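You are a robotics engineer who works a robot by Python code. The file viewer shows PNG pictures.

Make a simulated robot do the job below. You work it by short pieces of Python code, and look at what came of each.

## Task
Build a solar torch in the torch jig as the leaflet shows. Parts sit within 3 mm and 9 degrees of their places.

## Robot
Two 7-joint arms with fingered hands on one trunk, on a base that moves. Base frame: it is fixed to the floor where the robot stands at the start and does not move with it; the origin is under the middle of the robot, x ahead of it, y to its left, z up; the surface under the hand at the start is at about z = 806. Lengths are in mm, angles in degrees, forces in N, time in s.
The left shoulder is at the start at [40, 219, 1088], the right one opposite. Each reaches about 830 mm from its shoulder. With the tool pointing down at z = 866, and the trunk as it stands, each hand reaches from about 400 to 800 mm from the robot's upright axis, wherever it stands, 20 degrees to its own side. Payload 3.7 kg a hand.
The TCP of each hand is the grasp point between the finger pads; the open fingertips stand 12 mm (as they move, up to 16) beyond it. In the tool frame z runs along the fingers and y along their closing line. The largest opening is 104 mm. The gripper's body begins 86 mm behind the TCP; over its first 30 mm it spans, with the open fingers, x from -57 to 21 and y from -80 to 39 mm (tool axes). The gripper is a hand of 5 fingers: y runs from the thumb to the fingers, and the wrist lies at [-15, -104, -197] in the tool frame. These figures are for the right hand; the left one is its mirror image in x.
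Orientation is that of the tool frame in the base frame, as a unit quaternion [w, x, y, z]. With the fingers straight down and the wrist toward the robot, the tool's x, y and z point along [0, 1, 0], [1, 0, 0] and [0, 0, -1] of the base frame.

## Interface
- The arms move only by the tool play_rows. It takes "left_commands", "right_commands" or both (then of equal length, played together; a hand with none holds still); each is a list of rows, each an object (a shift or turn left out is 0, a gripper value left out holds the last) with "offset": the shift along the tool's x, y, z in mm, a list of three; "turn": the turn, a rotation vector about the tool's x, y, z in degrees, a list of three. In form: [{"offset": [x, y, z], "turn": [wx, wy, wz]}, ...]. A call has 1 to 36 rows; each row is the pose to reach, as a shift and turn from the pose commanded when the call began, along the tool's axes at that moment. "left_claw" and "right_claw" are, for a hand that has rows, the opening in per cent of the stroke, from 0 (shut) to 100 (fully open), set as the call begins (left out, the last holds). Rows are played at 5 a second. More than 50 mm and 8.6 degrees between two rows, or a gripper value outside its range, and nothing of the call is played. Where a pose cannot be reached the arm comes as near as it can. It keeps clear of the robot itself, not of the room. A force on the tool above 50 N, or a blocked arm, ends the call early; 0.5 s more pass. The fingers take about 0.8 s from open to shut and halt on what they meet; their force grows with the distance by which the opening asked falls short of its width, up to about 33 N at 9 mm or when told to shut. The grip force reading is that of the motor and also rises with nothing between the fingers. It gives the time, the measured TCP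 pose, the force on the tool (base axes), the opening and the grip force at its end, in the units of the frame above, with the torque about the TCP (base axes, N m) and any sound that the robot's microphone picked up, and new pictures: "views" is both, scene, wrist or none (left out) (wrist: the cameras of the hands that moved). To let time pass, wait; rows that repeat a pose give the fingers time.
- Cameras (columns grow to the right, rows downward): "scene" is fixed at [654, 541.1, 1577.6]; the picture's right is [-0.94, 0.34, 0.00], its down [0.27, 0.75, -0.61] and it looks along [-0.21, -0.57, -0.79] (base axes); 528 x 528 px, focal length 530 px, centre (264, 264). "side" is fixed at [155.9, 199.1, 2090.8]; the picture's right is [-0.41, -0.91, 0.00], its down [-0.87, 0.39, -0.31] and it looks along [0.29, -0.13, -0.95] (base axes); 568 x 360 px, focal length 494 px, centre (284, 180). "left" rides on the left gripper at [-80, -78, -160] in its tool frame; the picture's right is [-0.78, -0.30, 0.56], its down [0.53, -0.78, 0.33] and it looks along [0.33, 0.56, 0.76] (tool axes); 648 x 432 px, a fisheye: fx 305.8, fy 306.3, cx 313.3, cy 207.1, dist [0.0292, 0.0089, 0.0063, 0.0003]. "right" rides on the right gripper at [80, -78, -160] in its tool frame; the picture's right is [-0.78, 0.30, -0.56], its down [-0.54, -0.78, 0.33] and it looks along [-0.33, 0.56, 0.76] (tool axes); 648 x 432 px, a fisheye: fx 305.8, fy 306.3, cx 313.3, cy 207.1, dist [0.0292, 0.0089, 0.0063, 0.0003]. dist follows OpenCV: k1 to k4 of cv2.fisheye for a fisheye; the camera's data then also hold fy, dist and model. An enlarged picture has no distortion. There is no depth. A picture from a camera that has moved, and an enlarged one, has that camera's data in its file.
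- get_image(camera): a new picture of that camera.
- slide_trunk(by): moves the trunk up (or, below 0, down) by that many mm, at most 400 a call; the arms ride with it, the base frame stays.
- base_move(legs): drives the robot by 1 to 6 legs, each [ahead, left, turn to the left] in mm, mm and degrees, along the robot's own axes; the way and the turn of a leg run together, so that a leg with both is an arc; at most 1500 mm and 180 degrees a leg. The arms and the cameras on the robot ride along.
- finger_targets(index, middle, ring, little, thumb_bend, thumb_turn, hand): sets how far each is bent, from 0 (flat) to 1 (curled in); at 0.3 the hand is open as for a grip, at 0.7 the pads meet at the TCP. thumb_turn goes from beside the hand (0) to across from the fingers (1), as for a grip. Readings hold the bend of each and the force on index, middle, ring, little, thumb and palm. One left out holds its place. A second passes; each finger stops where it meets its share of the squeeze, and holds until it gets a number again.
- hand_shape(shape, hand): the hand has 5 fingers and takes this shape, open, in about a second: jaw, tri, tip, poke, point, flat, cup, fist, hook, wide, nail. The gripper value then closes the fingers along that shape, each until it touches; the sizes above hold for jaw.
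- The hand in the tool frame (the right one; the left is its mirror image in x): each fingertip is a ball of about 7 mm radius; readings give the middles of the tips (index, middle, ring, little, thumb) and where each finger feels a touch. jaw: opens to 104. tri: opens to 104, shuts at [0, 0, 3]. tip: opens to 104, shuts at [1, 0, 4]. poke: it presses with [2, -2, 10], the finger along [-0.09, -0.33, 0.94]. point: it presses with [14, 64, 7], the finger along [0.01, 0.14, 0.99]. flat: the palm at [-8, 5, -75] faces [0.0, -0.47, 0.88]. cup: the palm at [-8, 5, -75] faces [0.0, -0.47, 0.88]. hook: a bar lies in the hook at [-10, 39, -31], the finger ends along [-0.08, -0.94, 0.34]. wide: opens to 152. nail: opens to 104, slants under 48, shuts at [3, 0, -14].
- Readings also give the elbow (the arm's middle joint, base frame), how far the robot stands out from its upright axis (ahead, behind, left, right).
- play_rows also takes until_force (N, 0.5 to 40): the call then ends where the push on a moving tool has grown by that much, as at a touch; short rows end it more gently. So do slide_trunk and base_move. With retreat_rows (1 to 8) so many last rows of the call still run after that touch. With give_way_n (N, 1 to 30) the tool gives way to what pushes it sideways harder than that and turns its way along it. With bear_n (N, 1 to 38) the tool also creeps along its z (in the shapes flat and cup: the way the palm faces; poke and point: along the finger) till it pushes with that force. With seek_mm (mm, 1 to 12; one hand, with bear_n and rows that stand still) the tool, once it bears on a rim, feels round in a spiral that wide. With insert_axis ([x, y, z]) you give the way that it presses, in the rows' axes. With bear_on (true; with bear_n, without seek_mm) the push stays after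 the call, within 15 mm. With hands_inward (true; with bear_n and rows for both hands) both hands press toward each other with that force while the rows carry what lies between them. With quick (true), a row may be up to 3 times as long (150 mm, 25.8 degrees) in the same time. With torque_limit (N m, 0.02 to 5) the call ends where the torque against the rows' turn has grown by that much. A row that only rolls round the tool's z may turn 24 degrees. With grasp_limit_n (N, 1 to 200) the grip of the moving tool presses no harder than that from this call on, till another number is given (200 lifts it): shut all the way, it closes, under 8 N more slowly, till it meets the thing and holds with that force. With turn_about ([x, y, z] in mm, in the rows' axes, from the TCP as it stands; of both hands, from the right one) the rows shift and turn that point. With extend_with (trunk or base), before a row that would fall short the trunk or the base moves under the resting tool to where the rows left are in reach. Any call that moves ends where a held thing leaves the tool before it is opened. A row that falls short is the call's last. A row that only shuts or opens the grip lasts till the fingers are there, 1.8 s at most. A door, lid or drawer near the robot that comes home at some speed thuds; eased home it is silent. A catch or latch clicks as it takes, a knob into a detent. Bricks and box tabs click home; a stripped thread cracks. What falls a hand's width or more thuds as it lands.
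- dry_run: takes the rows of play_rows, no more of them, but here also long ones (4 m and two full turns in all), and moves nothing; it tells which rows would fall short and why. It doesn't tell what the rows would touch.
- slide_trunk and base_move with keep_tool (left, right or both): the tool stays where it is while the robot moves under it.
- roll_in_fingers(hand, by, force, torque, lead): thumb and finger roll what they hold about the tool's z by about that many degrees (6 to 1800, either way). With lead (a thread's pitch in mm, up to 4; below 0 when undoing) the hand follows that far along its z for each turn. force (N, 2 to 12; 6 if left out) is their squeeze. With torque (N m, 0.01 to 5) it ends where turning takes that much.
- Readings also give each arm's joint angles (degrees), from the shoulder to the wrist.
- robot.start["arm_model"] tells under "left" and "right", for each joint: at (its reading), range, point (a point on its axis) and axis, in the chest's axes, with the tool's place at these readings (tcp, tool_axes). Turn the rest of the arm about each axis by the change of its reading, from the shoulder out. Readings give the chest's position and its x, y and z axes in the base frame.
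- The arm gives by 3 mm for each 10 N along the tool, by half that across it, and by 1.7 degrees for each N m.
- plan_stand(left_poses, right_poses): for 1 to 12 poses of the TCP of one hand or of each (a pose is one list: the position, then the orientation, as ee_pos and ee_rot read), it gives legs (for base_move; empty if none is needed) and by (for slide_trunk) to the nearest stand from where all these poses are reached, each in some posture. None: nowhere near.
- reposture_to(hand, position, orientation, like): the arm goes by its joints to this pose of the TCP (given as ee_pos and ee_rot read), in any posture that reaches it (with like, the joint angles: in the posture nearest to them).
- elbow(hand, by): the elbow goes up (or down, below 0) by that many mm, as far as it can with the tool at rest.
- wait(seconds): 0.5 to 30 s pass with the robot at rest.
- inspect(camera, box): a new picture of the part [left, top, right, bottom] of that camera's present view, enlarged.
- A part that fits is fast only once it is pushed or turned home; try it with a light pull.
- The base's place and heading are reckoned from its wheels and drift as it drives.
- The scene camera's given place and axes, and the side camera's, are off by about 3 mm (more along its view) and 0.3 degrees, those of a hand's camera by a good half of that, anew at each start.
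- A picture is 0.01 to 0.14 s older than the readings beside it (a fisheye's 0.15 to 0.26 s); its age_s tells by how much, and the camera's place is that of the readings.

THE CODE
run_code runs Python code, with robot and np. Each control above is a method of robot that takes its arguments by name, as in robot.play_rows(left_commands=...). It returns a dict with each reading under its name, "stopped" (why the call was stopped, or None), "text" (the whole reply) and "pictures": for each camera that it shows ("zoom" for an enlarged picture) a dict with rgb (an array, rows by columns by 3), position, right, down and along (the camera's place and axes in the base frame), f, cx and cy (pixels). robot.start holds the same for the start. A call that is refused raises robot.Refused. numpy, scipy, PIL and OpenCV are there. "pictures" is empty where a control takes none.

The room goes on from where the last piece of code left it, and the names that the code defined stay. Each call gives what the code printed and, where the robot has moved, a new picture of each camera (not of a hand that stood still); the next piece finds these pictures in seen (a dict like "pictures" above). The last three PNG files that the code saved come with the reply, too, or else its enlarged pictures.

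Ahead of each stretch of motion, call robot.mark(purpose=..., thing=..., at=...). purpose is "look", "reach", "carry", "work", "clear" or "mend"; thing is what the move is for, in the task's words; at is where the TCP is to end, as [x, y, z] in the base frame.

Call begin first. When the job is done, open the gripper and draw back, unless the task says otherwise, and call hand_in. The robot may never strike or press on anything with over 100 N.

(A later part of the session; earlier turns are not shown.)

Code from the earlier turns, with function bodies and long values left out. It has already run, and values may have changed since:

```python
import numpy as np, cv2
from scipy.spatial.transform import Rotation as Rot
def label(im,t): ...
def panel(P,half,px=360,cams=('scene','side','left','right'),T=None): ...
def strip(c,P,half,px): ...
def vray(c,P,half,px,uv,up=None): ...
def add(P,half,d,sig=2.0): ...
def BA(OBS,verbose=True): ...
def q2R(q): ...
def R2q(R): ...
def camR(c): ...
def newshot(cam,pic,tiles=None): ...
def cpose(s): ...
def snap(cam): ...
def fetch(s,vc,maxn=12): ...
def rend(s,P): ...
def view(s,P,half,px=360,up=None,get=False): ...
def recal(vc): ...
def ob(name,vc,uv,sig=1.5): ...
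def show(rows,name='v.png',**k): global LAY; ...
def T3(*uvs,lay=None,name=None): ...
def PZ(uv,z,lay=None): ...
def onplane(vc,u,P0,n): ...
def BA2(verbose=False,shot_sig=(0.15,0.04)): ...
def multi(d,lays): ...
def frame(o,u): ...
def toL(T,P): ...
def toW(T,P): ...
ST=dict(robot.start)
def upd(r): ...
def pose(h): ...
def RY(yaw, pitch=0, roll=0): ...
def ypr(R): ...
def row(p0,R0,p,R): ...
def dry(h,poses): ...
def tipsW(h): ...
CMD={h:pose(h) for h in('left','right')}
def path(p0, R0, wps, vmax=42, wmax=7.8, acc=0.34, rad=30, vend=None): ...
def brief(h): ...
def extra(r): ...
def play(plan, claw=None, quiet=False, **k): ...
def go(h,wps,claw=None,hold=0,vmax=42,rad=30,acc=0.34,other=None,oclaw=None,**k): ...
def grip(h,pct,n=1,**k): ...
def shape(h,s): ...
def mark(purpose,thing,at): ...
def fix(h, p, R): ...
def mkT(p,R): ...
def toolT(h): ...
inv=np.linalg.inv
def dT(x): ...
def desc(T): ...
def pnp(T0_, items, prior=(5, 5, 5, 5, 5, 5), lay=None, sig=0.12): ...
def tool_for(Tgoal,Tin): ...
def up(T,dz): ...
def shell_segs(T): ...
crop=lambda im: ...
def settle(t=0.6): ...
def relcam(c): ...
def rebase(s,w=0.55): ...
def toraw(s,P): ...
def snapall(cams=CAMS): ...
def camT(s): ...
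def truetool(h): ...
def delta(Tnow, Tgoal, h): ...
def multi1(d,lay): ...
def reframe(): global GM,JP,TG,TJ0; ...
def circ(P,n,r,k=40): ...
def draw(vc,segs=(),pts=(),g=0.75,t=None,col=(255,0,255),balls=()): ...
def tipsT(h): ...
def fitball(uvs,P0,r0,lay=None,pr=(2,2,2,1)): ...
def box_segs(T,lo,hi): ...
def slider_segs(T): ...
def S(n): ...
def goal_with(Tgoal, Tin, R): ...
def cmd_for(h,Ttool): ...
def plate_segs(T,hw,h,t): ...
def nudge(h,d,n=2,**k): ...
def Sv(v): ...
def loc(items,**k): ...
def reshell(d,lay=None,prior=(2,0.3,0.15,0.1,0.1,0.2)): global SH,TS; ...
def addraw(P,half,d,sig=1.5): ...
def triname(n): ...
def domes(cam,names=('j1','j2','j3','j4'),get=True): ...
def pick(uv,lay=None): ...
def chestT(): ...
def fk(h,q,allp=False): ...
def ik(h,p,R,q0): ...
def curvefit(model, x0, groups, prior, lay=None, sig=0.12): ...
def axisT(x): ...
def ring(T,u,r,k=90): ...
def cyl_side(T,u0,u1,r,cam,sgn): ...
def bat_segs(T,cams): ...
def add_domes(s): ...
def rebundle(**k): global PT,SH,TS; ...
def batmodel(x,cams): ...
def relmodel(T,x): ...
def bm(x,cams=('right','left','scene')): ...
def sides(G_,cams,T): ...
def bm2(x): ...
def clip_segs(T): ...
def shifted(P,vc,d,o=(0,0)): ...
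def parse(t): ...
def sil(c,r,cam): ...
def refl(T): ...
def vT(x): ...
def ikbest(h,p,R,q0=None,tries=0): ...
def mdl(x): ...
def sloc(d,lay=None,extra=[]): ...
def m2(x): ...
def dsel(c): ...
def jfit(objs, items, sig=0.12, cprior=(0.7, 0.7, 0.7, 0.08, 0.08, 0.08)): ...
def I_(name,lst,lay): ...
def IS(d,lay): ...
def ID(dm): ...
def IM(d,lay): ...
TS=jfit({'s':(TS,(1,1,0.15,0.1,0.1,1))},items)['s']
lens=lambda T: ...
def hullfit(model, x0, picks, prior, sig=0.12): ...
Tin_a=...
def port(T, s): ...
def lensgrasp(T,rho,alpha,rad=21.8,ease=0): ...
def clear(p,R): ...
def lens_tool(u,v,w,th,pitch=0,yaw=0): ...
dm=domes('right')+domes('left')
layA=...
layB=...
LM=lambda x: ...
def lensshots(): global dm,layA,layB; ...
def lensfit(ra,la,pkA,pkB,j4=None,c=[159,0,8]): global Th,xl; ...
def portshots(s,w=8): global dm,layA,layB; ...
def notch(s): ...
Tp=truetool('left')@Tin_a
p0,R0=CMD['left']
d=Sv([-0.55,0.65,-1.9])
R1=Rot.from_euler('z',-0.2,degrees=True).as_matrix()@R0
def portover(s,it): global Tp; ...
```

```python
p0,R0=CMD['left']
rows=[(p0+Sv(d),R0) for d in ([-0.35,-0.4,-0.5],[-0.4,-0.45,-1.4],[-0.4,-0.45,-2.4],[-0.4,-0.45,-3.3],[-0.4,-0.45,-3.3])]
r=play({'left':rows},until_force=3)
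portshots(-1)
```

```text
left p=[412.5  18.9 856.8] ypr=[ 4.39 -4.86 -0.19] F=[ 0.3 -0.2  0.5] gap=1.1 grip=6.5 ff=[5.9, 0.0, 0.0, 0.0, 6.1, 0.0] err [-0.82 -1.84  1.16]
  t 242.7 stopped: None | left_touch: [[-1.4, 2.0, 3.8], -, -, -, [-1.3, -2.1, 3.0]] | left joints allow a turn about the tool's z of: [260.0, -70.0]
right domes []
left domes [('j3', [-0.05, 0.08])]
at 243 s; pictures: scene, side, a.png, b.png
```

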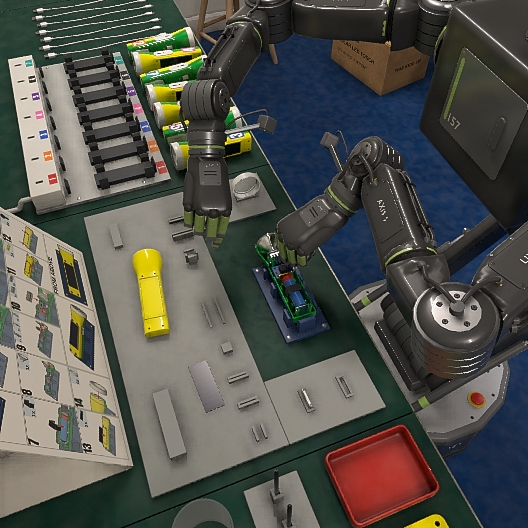

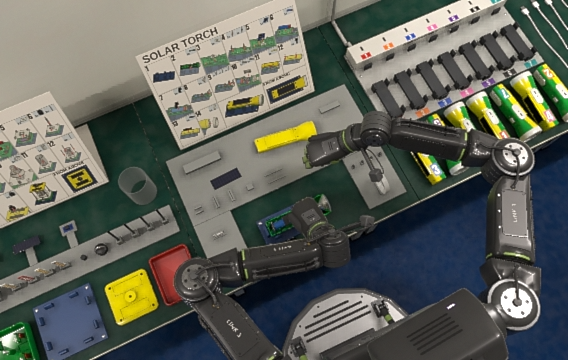

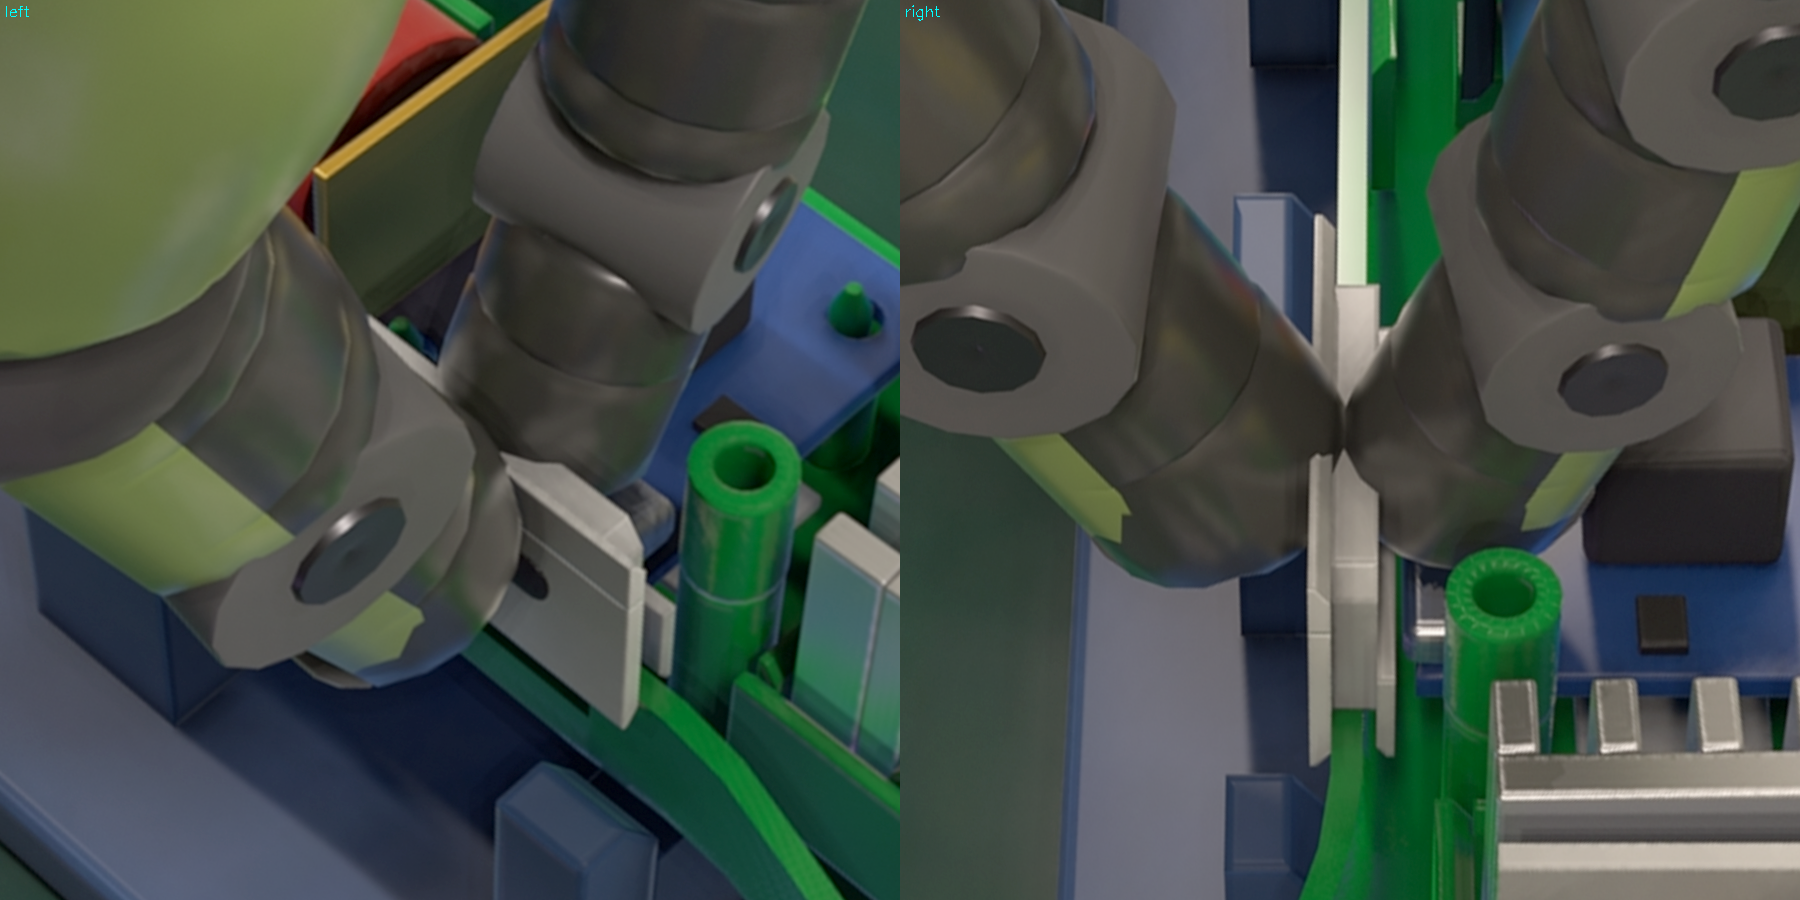

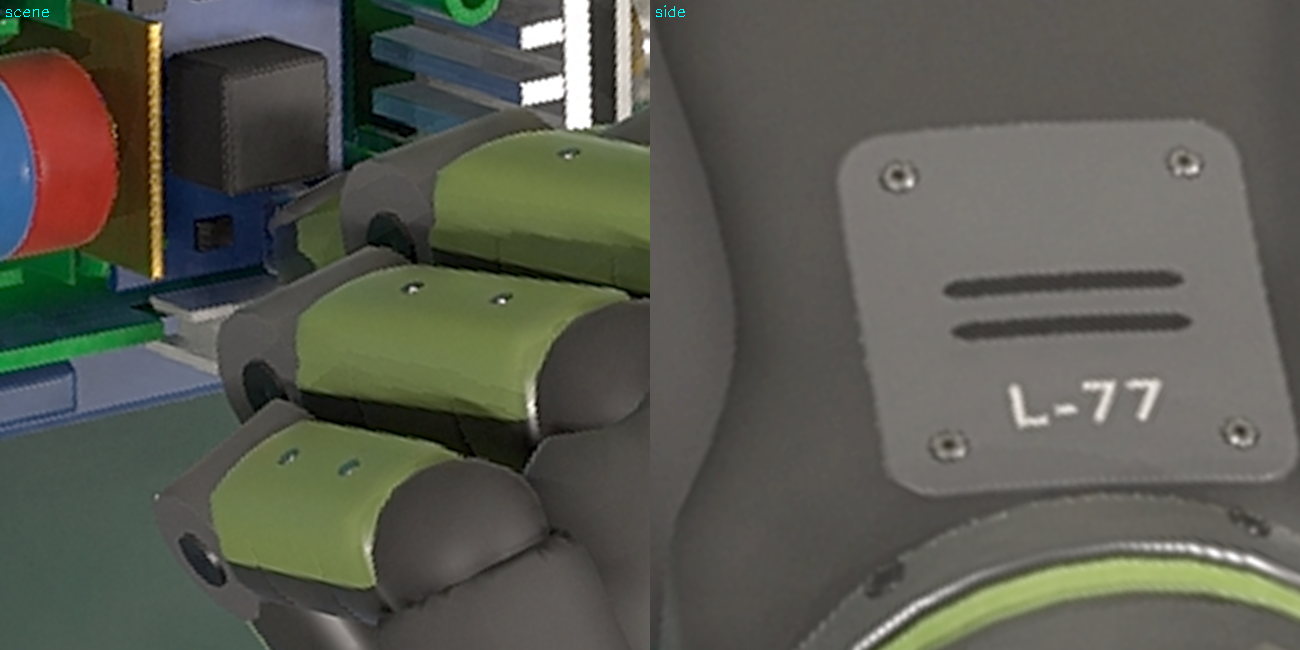

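```python
print(ST['left_bend'],ST['right_bend'],ST['right_fingertips'])
r=nudge('left',Sv([-0.35,-0.1,-0.7]),n=1,until_force=2.5)
b=ST['left_bend']; print(b)
```

```text
[0.7, 1.0, 1.0, 1.0, 0.69, 1.0] [0.63, 0.93, 0.95, 0.96, 0.65, 1.0] [[-0.1, 13.5, 5.0], [-9.2, -4.6, -46.8], [-24.7, -7.9, -56.3], [-36.3, -7.7, -61.9], [0.6, -16.0, 4.3]]
left p=[412.5  20.6 854. ] ypr=[ 4.39 -4.86 -0.19] F=[-0.1 -0.3  1.3] gap=1.2 grip=6.2 ff=[7.0, 0.0, 0.0, 0.0, 6.3, 0.0] err [-0.72 -0.49 -0.94]
  t 243.3 stopped: None | left_touch: [[-1.3, 2.3, 5.7], -, -, -, [-1.1, -2.2, 3.1]] | left joints allow a turn about the tool's z of: [260.0, -70.0]
[0.7, 1.0, 1.0, 1.0, 0.69, 1.0]
at 243 s; pictures: scene, side
```

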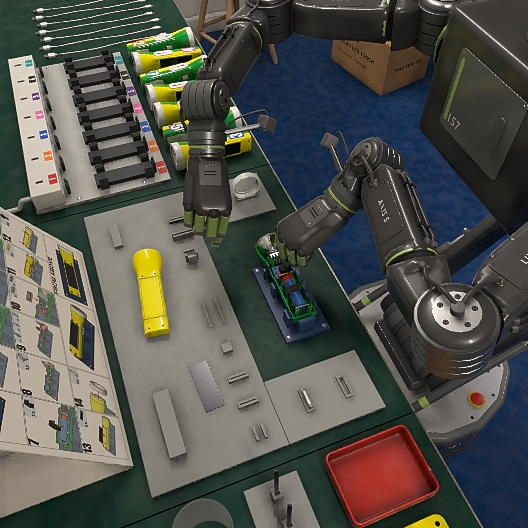

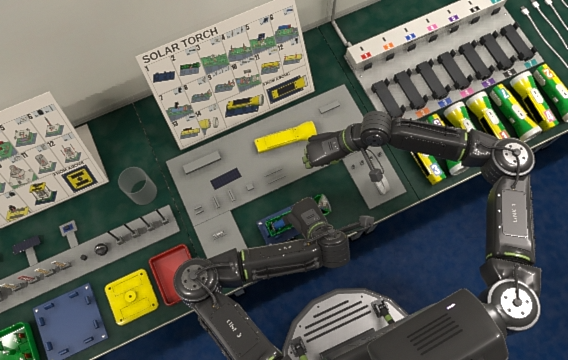

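```python
mark('clear','port plate',CMD['left'][0])
r=upd(robot.finger_targets(hand='left',thumb_bend=0.65)); print(brief('left'),ST['left_fingertips'],ST['left_bend'],extra(r))
portshots(-1,4)
```

```text
left p=[412.4  20.  853.7] ypr=[ 4.55 -5.02 -0.2 ] F=[ 0.5 -0.9  2.1] gap=6.0 grip=1.6 ff=[2.6, 0.0, 0.0, 0.1, 0.1, 0.0] [[-1.7, 6.8, 4.1], [7.5, -1.7, -59.7], [24.7, -3.5, -66.0], [35.6, -5.4, -70.6], [-0.5, -13.6, 3.2]] [0.69, 1.0, 1.0, 1.0, 0.65, 1.0] left_mean force: [0.34, -0.24, 1.95] | left_touch: [[-3.8, 9.7, 12.7], -, -, -, -] | right_mean force: [-0.1, 0.05, -0.11]
right domes []
left domes [('j3', [0.46, -0.17])]
at 244 s; pictures: scene, left, side, a.png, b.png
```

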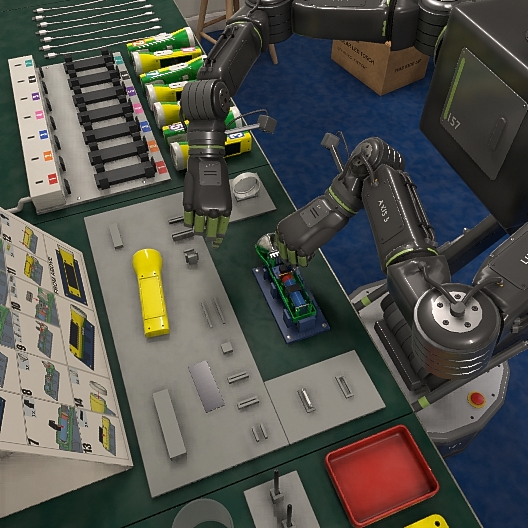

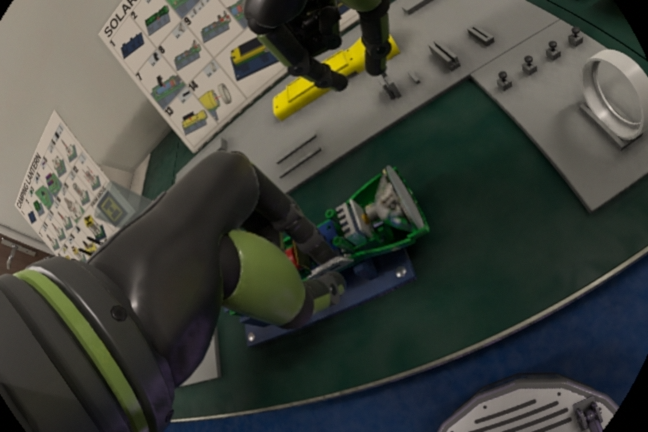

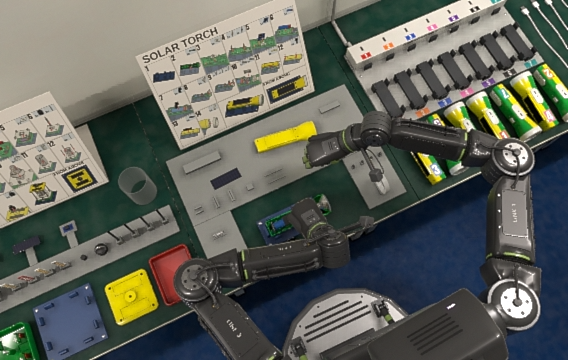

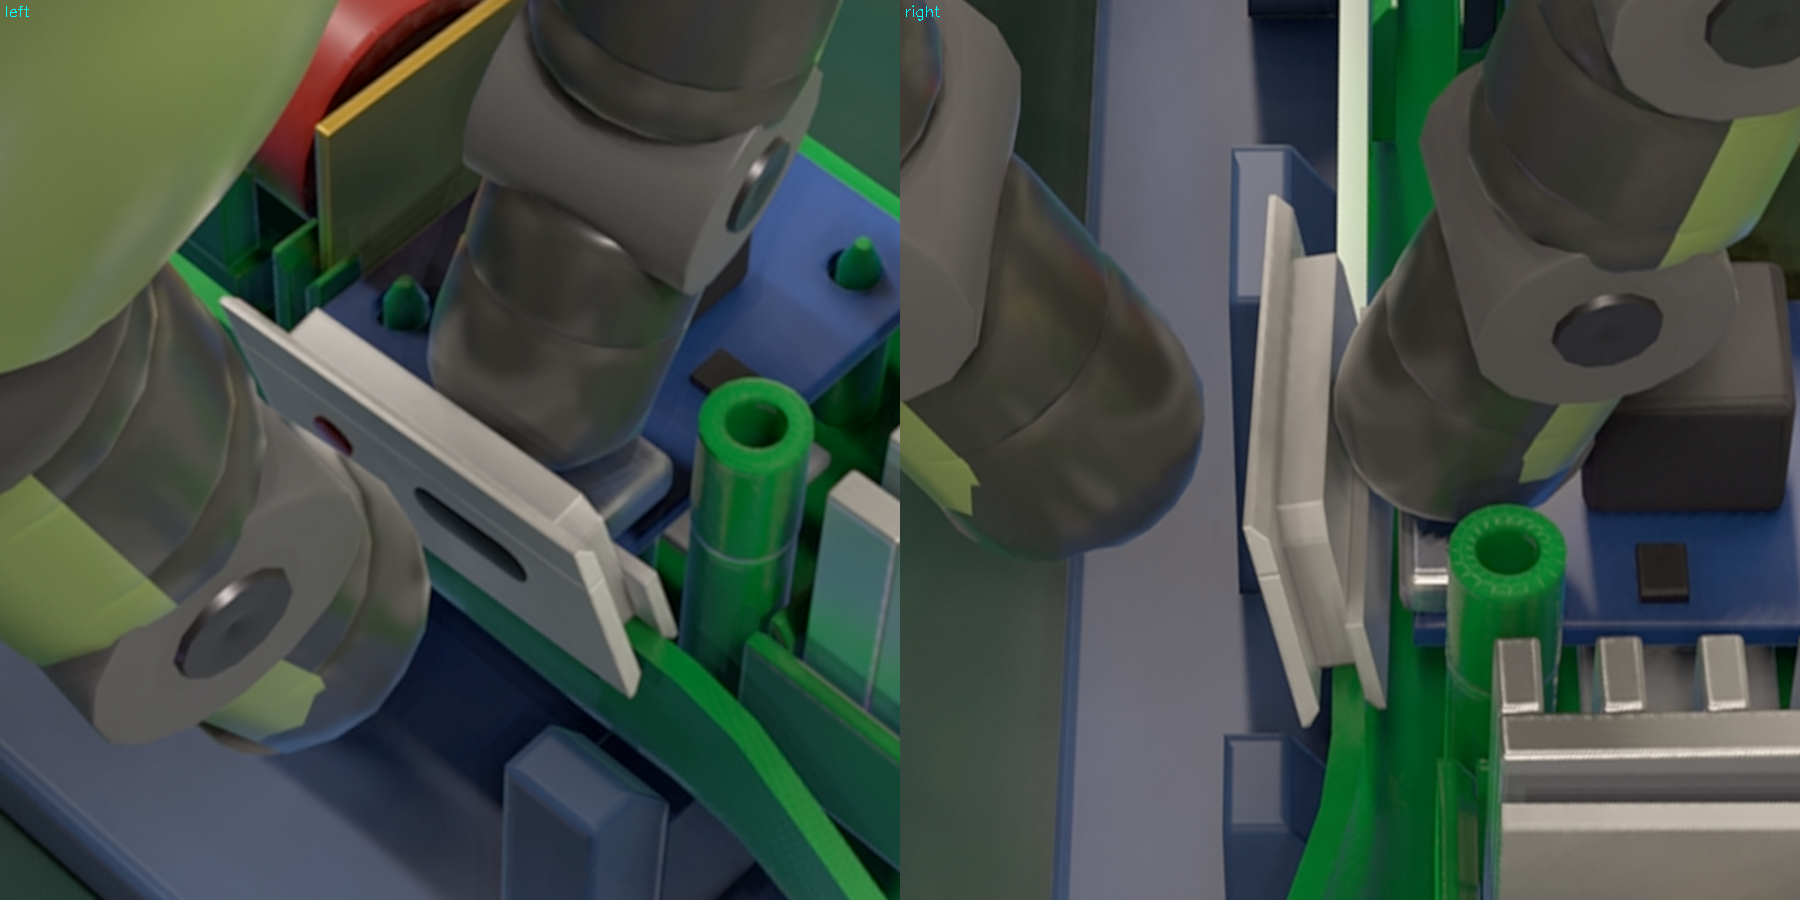

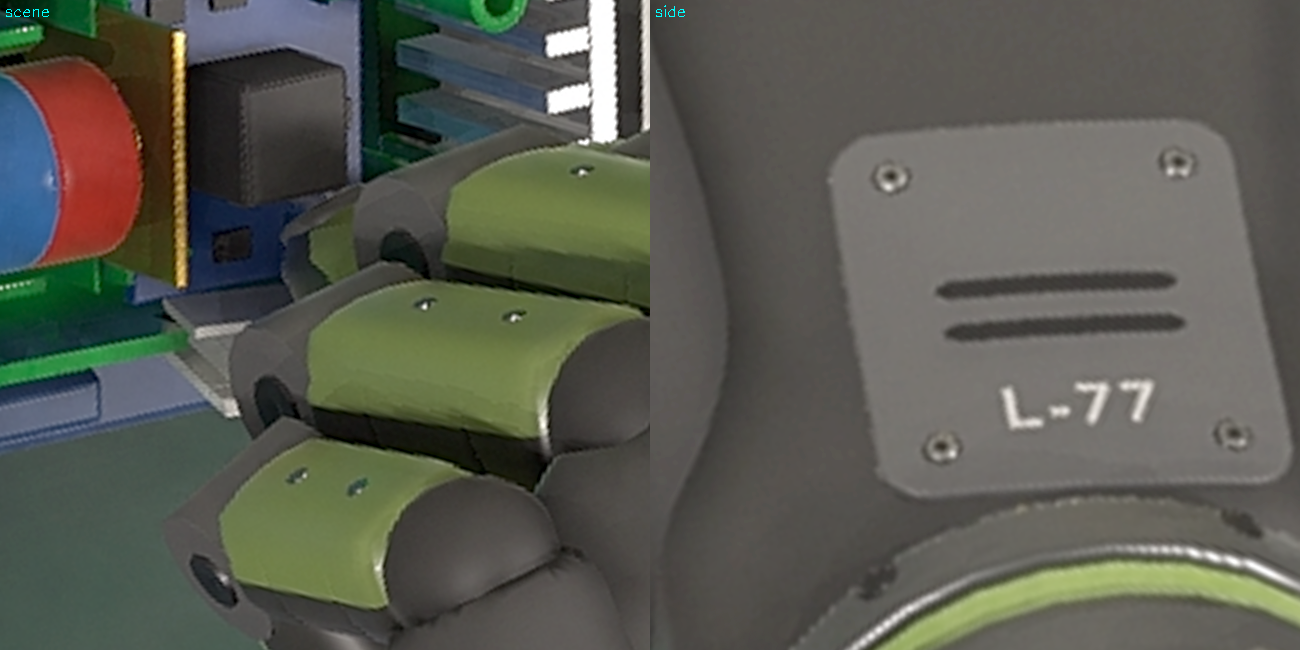

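```python
p0,R0=CMD['left']; pg=p0+Sv([1.8,1.2,5.0])
mark('mend','port plate',pg)
r=play({'left':[(p0+Sv([0.3,0.2,2.8]),R0),(pg,R0),(pg,R0)]})
portshots(-1,4)
print(toL(TS,tipsT('left')[[0,4]]))
```

```text
left p=[413.2  19.5 859.6] ypr=[ 4.55 -4.7  -0.19] F=[ 0.1  0.2 -0.3] gap=4.9 grip=0.0 ff=[0.0, 0.1, 0.0, 0.1, 0.0, 0.1] err [-1.23  0.19 -0.35]
  t 245.1 stopped: None | left joints allow a turn about the tool's z of: [260.0, -70.0]
right domes []
left domes [('j3', [-1.68, -1.22])]
[[ 98.27 -12.27  13.45]
 [ 97.11 -32.01  12.82]]
at 245 s; pictures: scene, left, side, a.png, b.png
```

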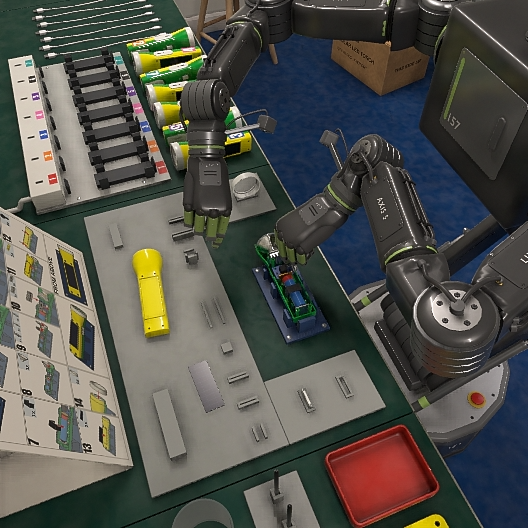

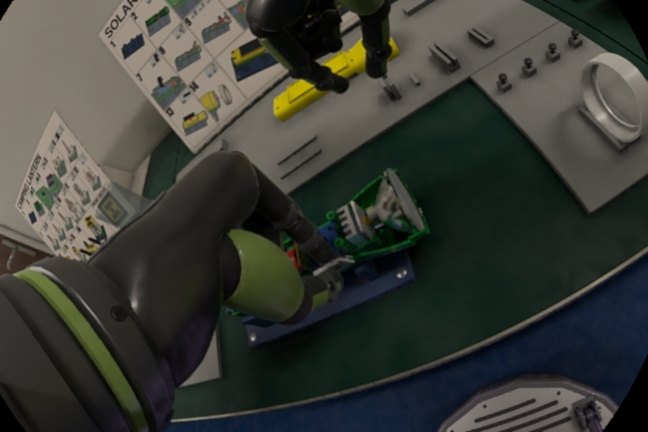

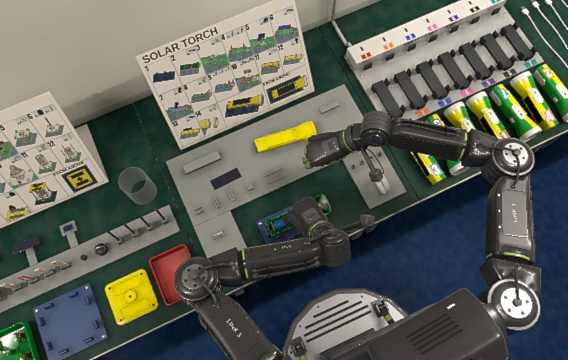

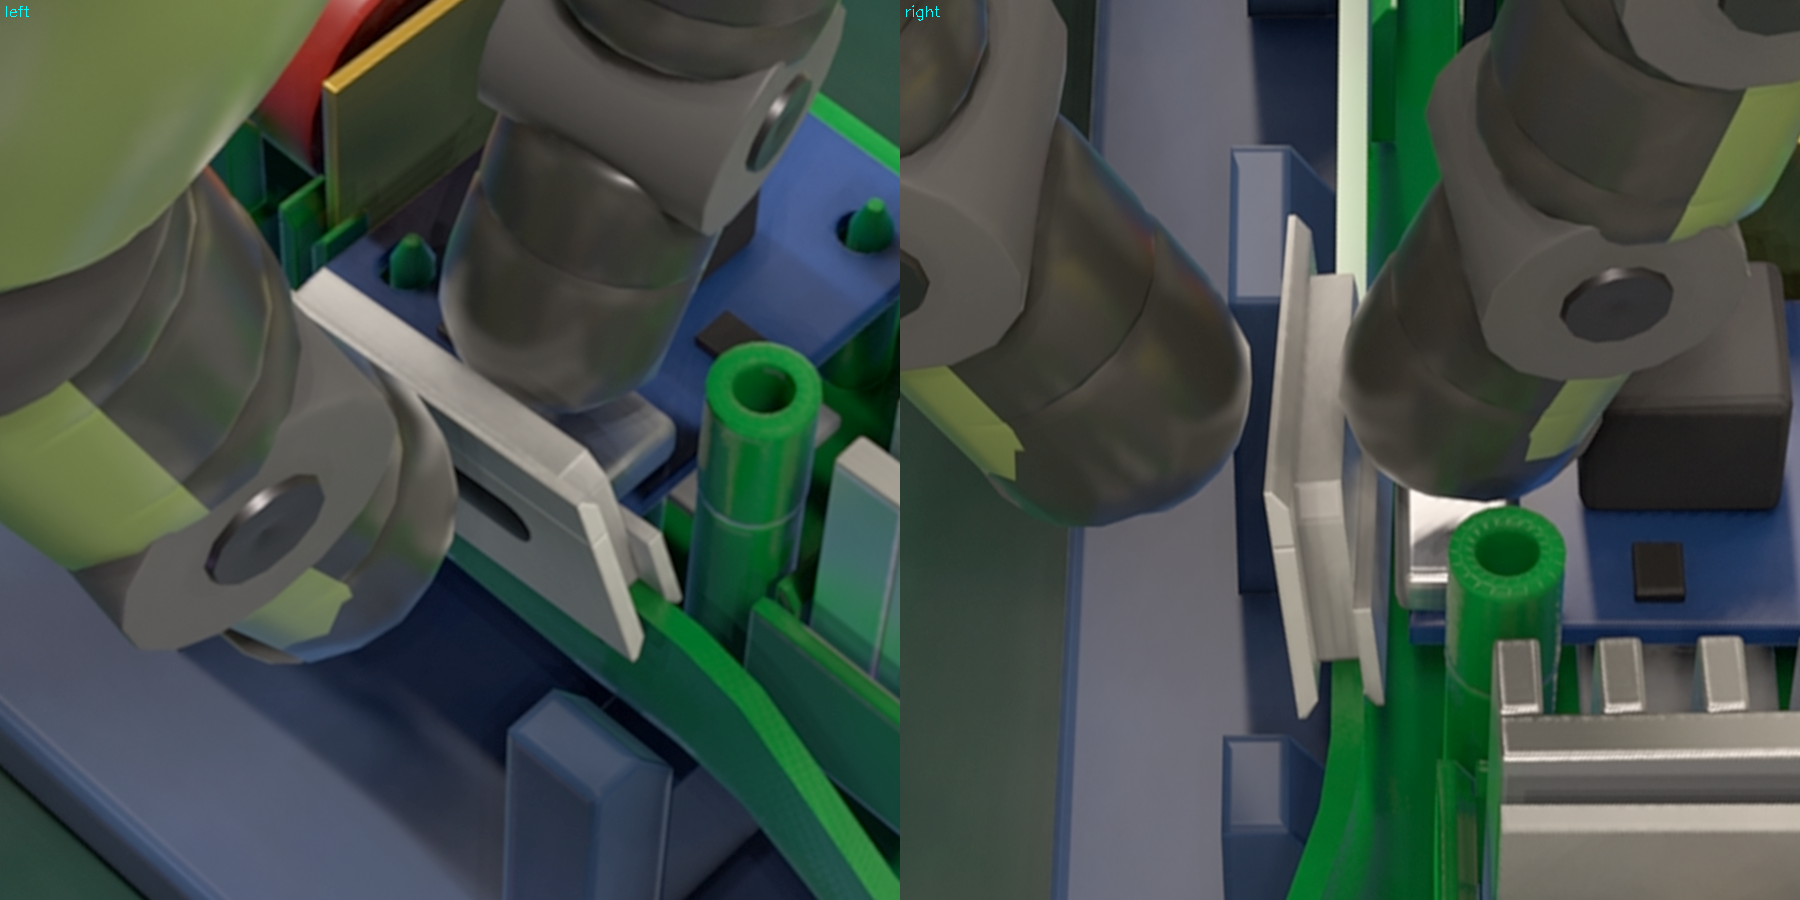

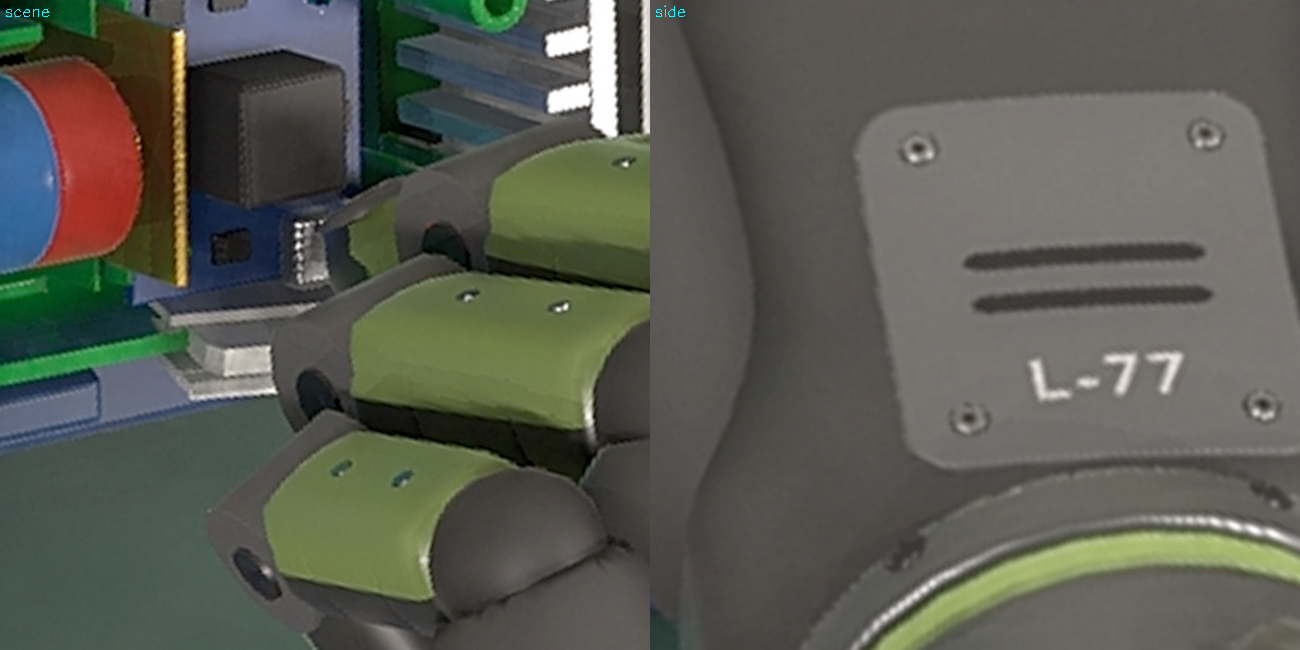

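```python
it=ID(dm)+IS({'fn':(764,385)},layA)+IS({'fn':(1507,551)},layA)
it+=I_('p',[([-14.5,-2.3,2.2],(1292,215)),([14.5,-2.4,2.2],(1267,492)),([14.5,-2.3,-13.3],(1300,717)),([14,2.2,-13.3],(1382,704)),([14,1.8,-6.95],(1363,607)),([14.5,-2.4,2.2],(581,507)),([14.5,-2.3,-13.3],(633,660)),([14,2.3,-6.95],(662,533)),([14,2.2,-13.3],(680,600))],layA)
it+=I_('p',[([-14.5,-2.4,2.2],(192,398)),([-14,1.8,-6.95],(168,320))],layB)
T=jfit({'p':(TS@mkT([96,-21,9],Rot.from_euler('x',10,degrees=True).as_matrix()),(3,3,3,10,10,5))},it,cprior=(1.2,1.2,1.2,.08,.08,.08))
Tp=T['p']; print(desc(inv(TS)@Tp)); print(toL(TS,tipsT('left')[[0,4]]))
print(toL(TS,toW(Tp,np.array([[12,0,-12.2],[-12,0,-12.2],[12,0,0],[-12,0,0],[2,-2.5,2.2]]))))
show([[recal(l[2]) for l in layA]],'b.png',segs=port(Tp,-1)+notch(-1)); None
```

```text
shot left [1.16 2.32 1.92 0.04 0.07 0.06]
 shot right [ 0.11  0.58 -0.58  0.01  0.01 -0.02]
  p d [ -1.71  -0.24  -1.01  -3.06 -14.34   0.66] sd [0.11 0.09 0.15 0.47 0.39 0.24]
 res [0.08 0.28 0.3  0.07 0.11 0.17 0.04 0.5  1.22 0.06 0.17 0.22 0.17 0.1 ]
p=[ 94.29 -21.06   7.96] rot=[  6.89 -14.35  -0.59]
[[ 97.58 -13.1   10.42]
 [ 96.38 -32.84   9.8 ]]
[[108.93 -19.93  -0.81]
 [ 85.68 -19.32  -6.73]
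 [105.91 -21.36  10.92]
 [ 82.66 -20.76   5.  ]
 [ 95.69 -23.85  10.27]]
at 245 s; pictures: b.png
```

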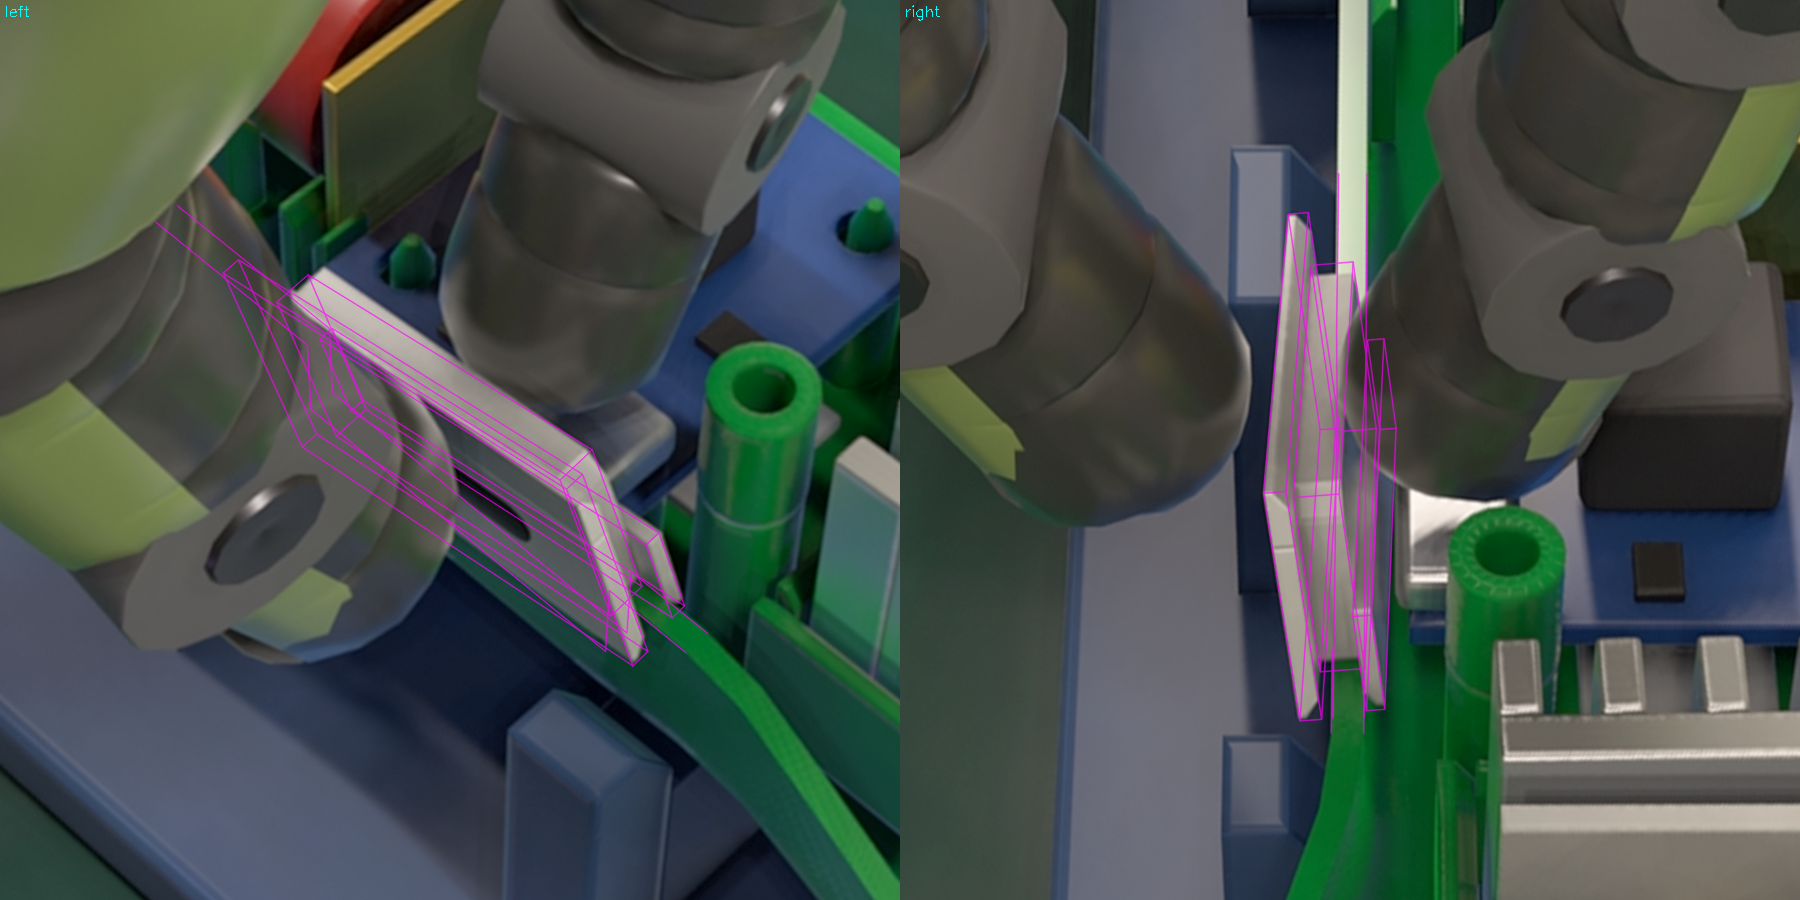

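```python
mark('mend','port plate',CMD['left'][0]+Sv([1.5,0,-3]))
r=grip('left',0,grasp_limit_n=2.5)
portshots(-1,4)
```

```text
left p=[413.3  19.4 860. ] ypr=[ 4.55 -4.86 -0.19] F=[ 0.  -0.1 -0.2] gap=0.0 grip=2.7 ff=[1.1, 0.1, 0.0, 0.0, 1.1, 0.1] err [-1.13  0.09  0.05]
  t 245.8 stopped: None | left_mean force: [0.04, -0.45, 0.55] | left_touch: [[-2.0, -0.4, 8.8], -, -, -, [-1.0, -3.3, 4.9]] | right_mean force: [-0.09, -0.35, -0.07] | left joints allow a turn about the tool's z of: [260.0, -70.0]
right domes []
left domes [('j3', [-1.38, 0.45])]
at 246 s; pictures: scene, left, side, a.png, b.png
```

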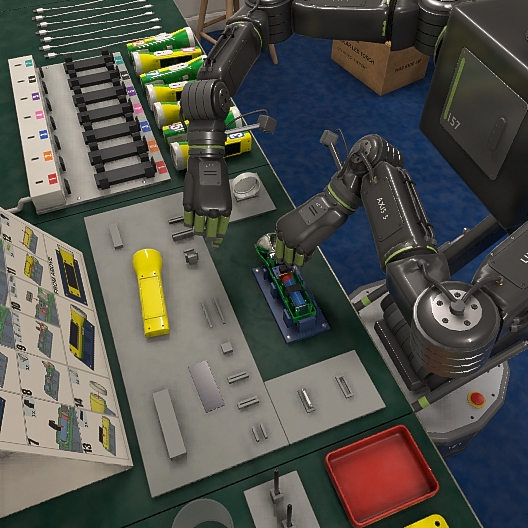

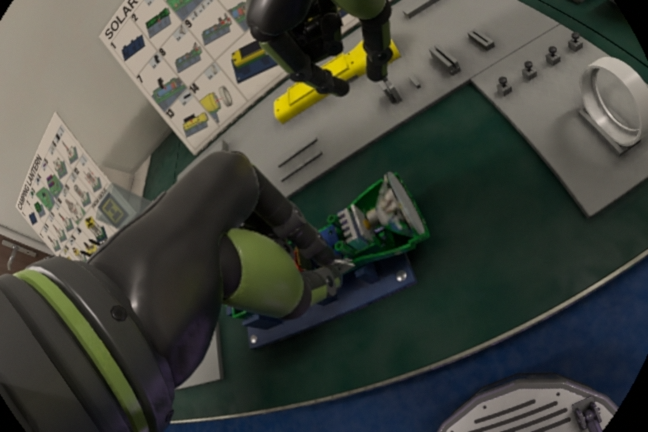

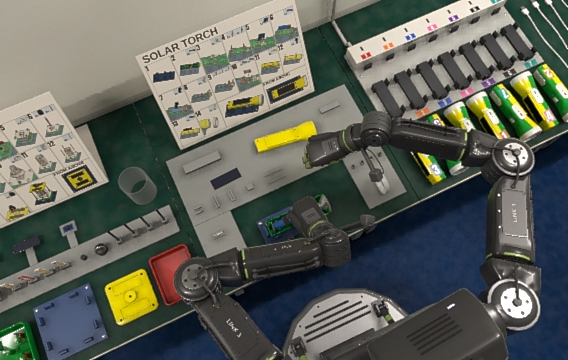

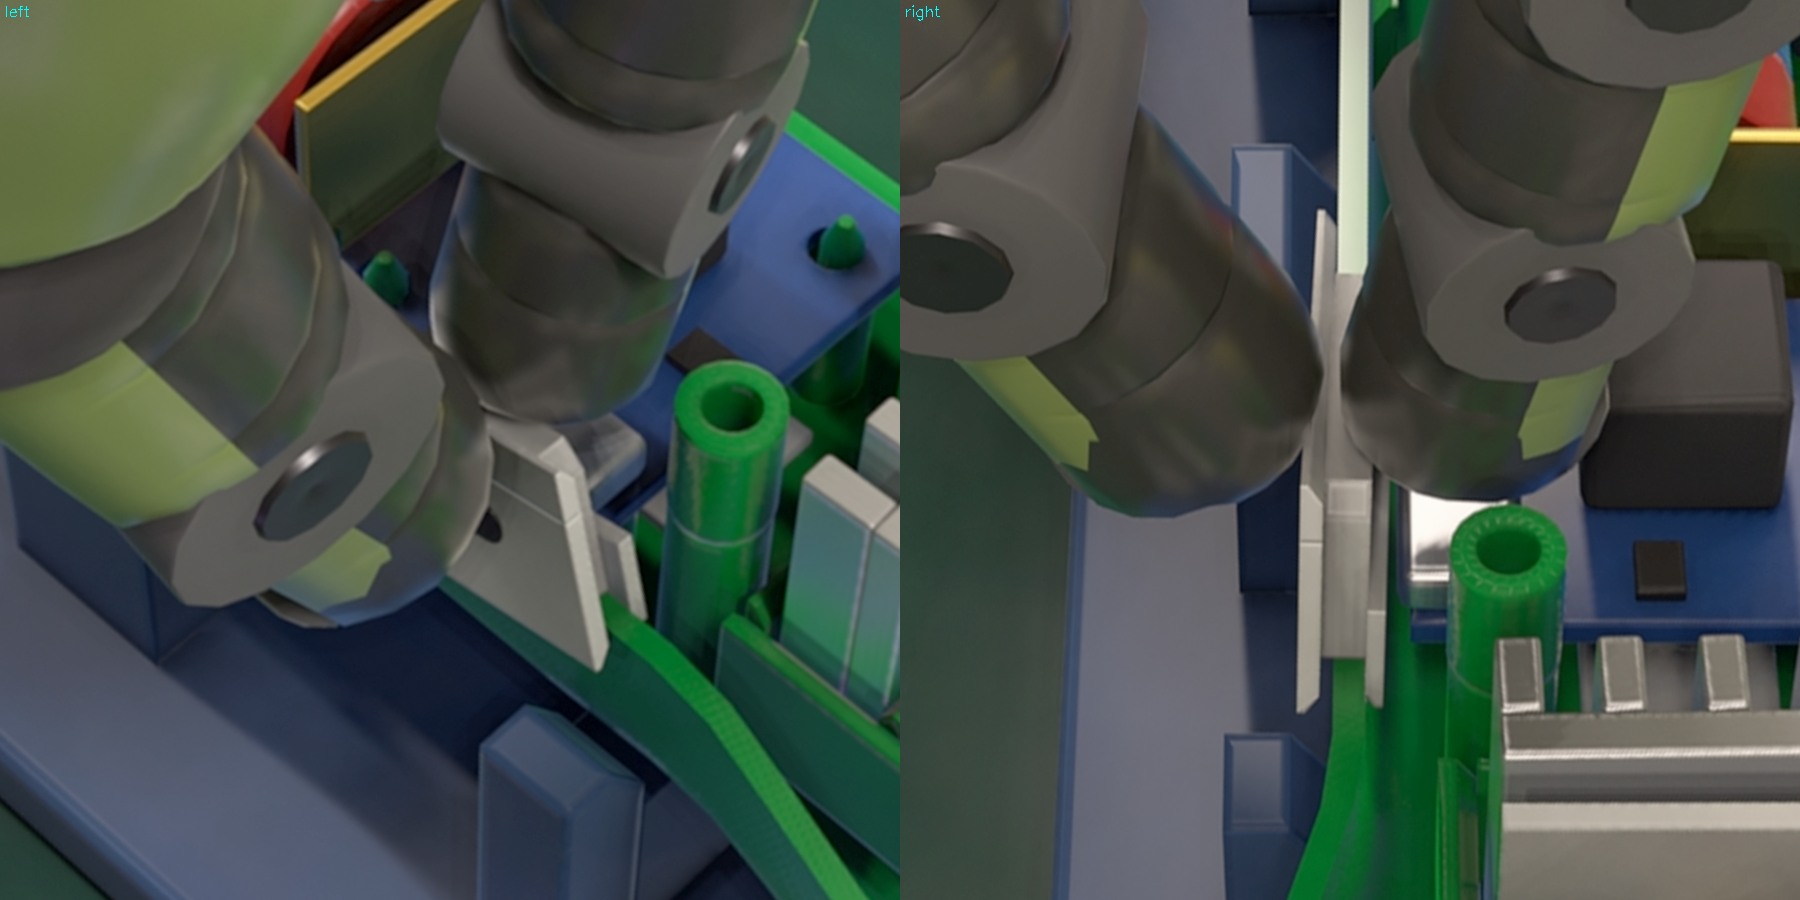

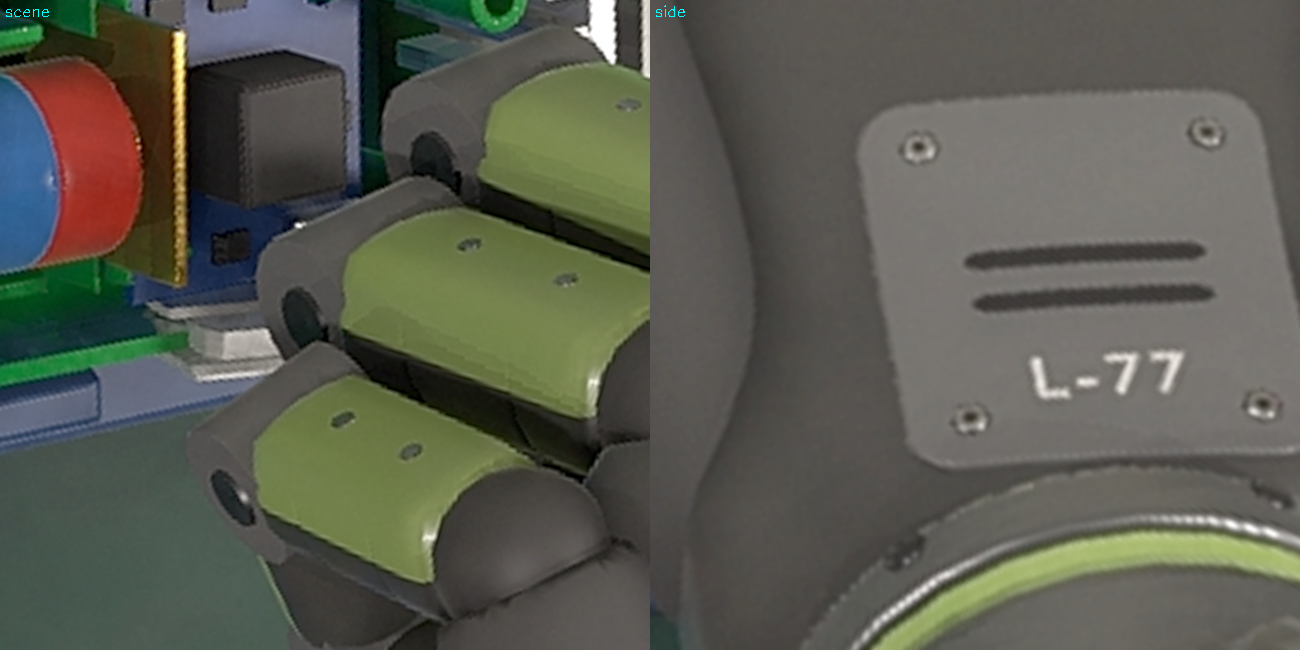

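```python
p0,R0=CMD['left']
rows=[(p0+Sv(d),R0) for d in ([0,0,-0.9],[0.4,0,-1.8],[1.1,0,-2.6],[1.7,0,-3.3],[1.7,0,-3.3])]
r=play({'left':rows},until_force=4)
portshots(-1,4)
```

```text
left p=[413.6  18.9 859.1] ypr=[ 4.55 -4.86 -0.19] F=[0.1 1.3 2.7] gap=0.0 grip=2.7 ff=[3.5, 0.0, 0.0, 0.1, 2.3, 0.0] err [-0.86  1.29  2.45]
  t 247.7 stopped: stopped in row 5 (left hand): the force on the tool changed by as much as was asked; the commanded pose now lies on the row's line, as far along as the tool got | left_touch: [[-2.9, -0.1, 8.7], -, -, -, [-1.0, -4.0, 4.6]] | left joints allow a turn about the tool's z of: [260.0, -70.0] | stopped in row 5 (left hand): the force on the tool changed by as much as was asked; the commanded pose now lies on the row's line, as far along as the tool got
right domes []
left domes [('j3', [-0.29, 0.81])]
at 248 s; pictures: scene, side, a.png, b.png
```

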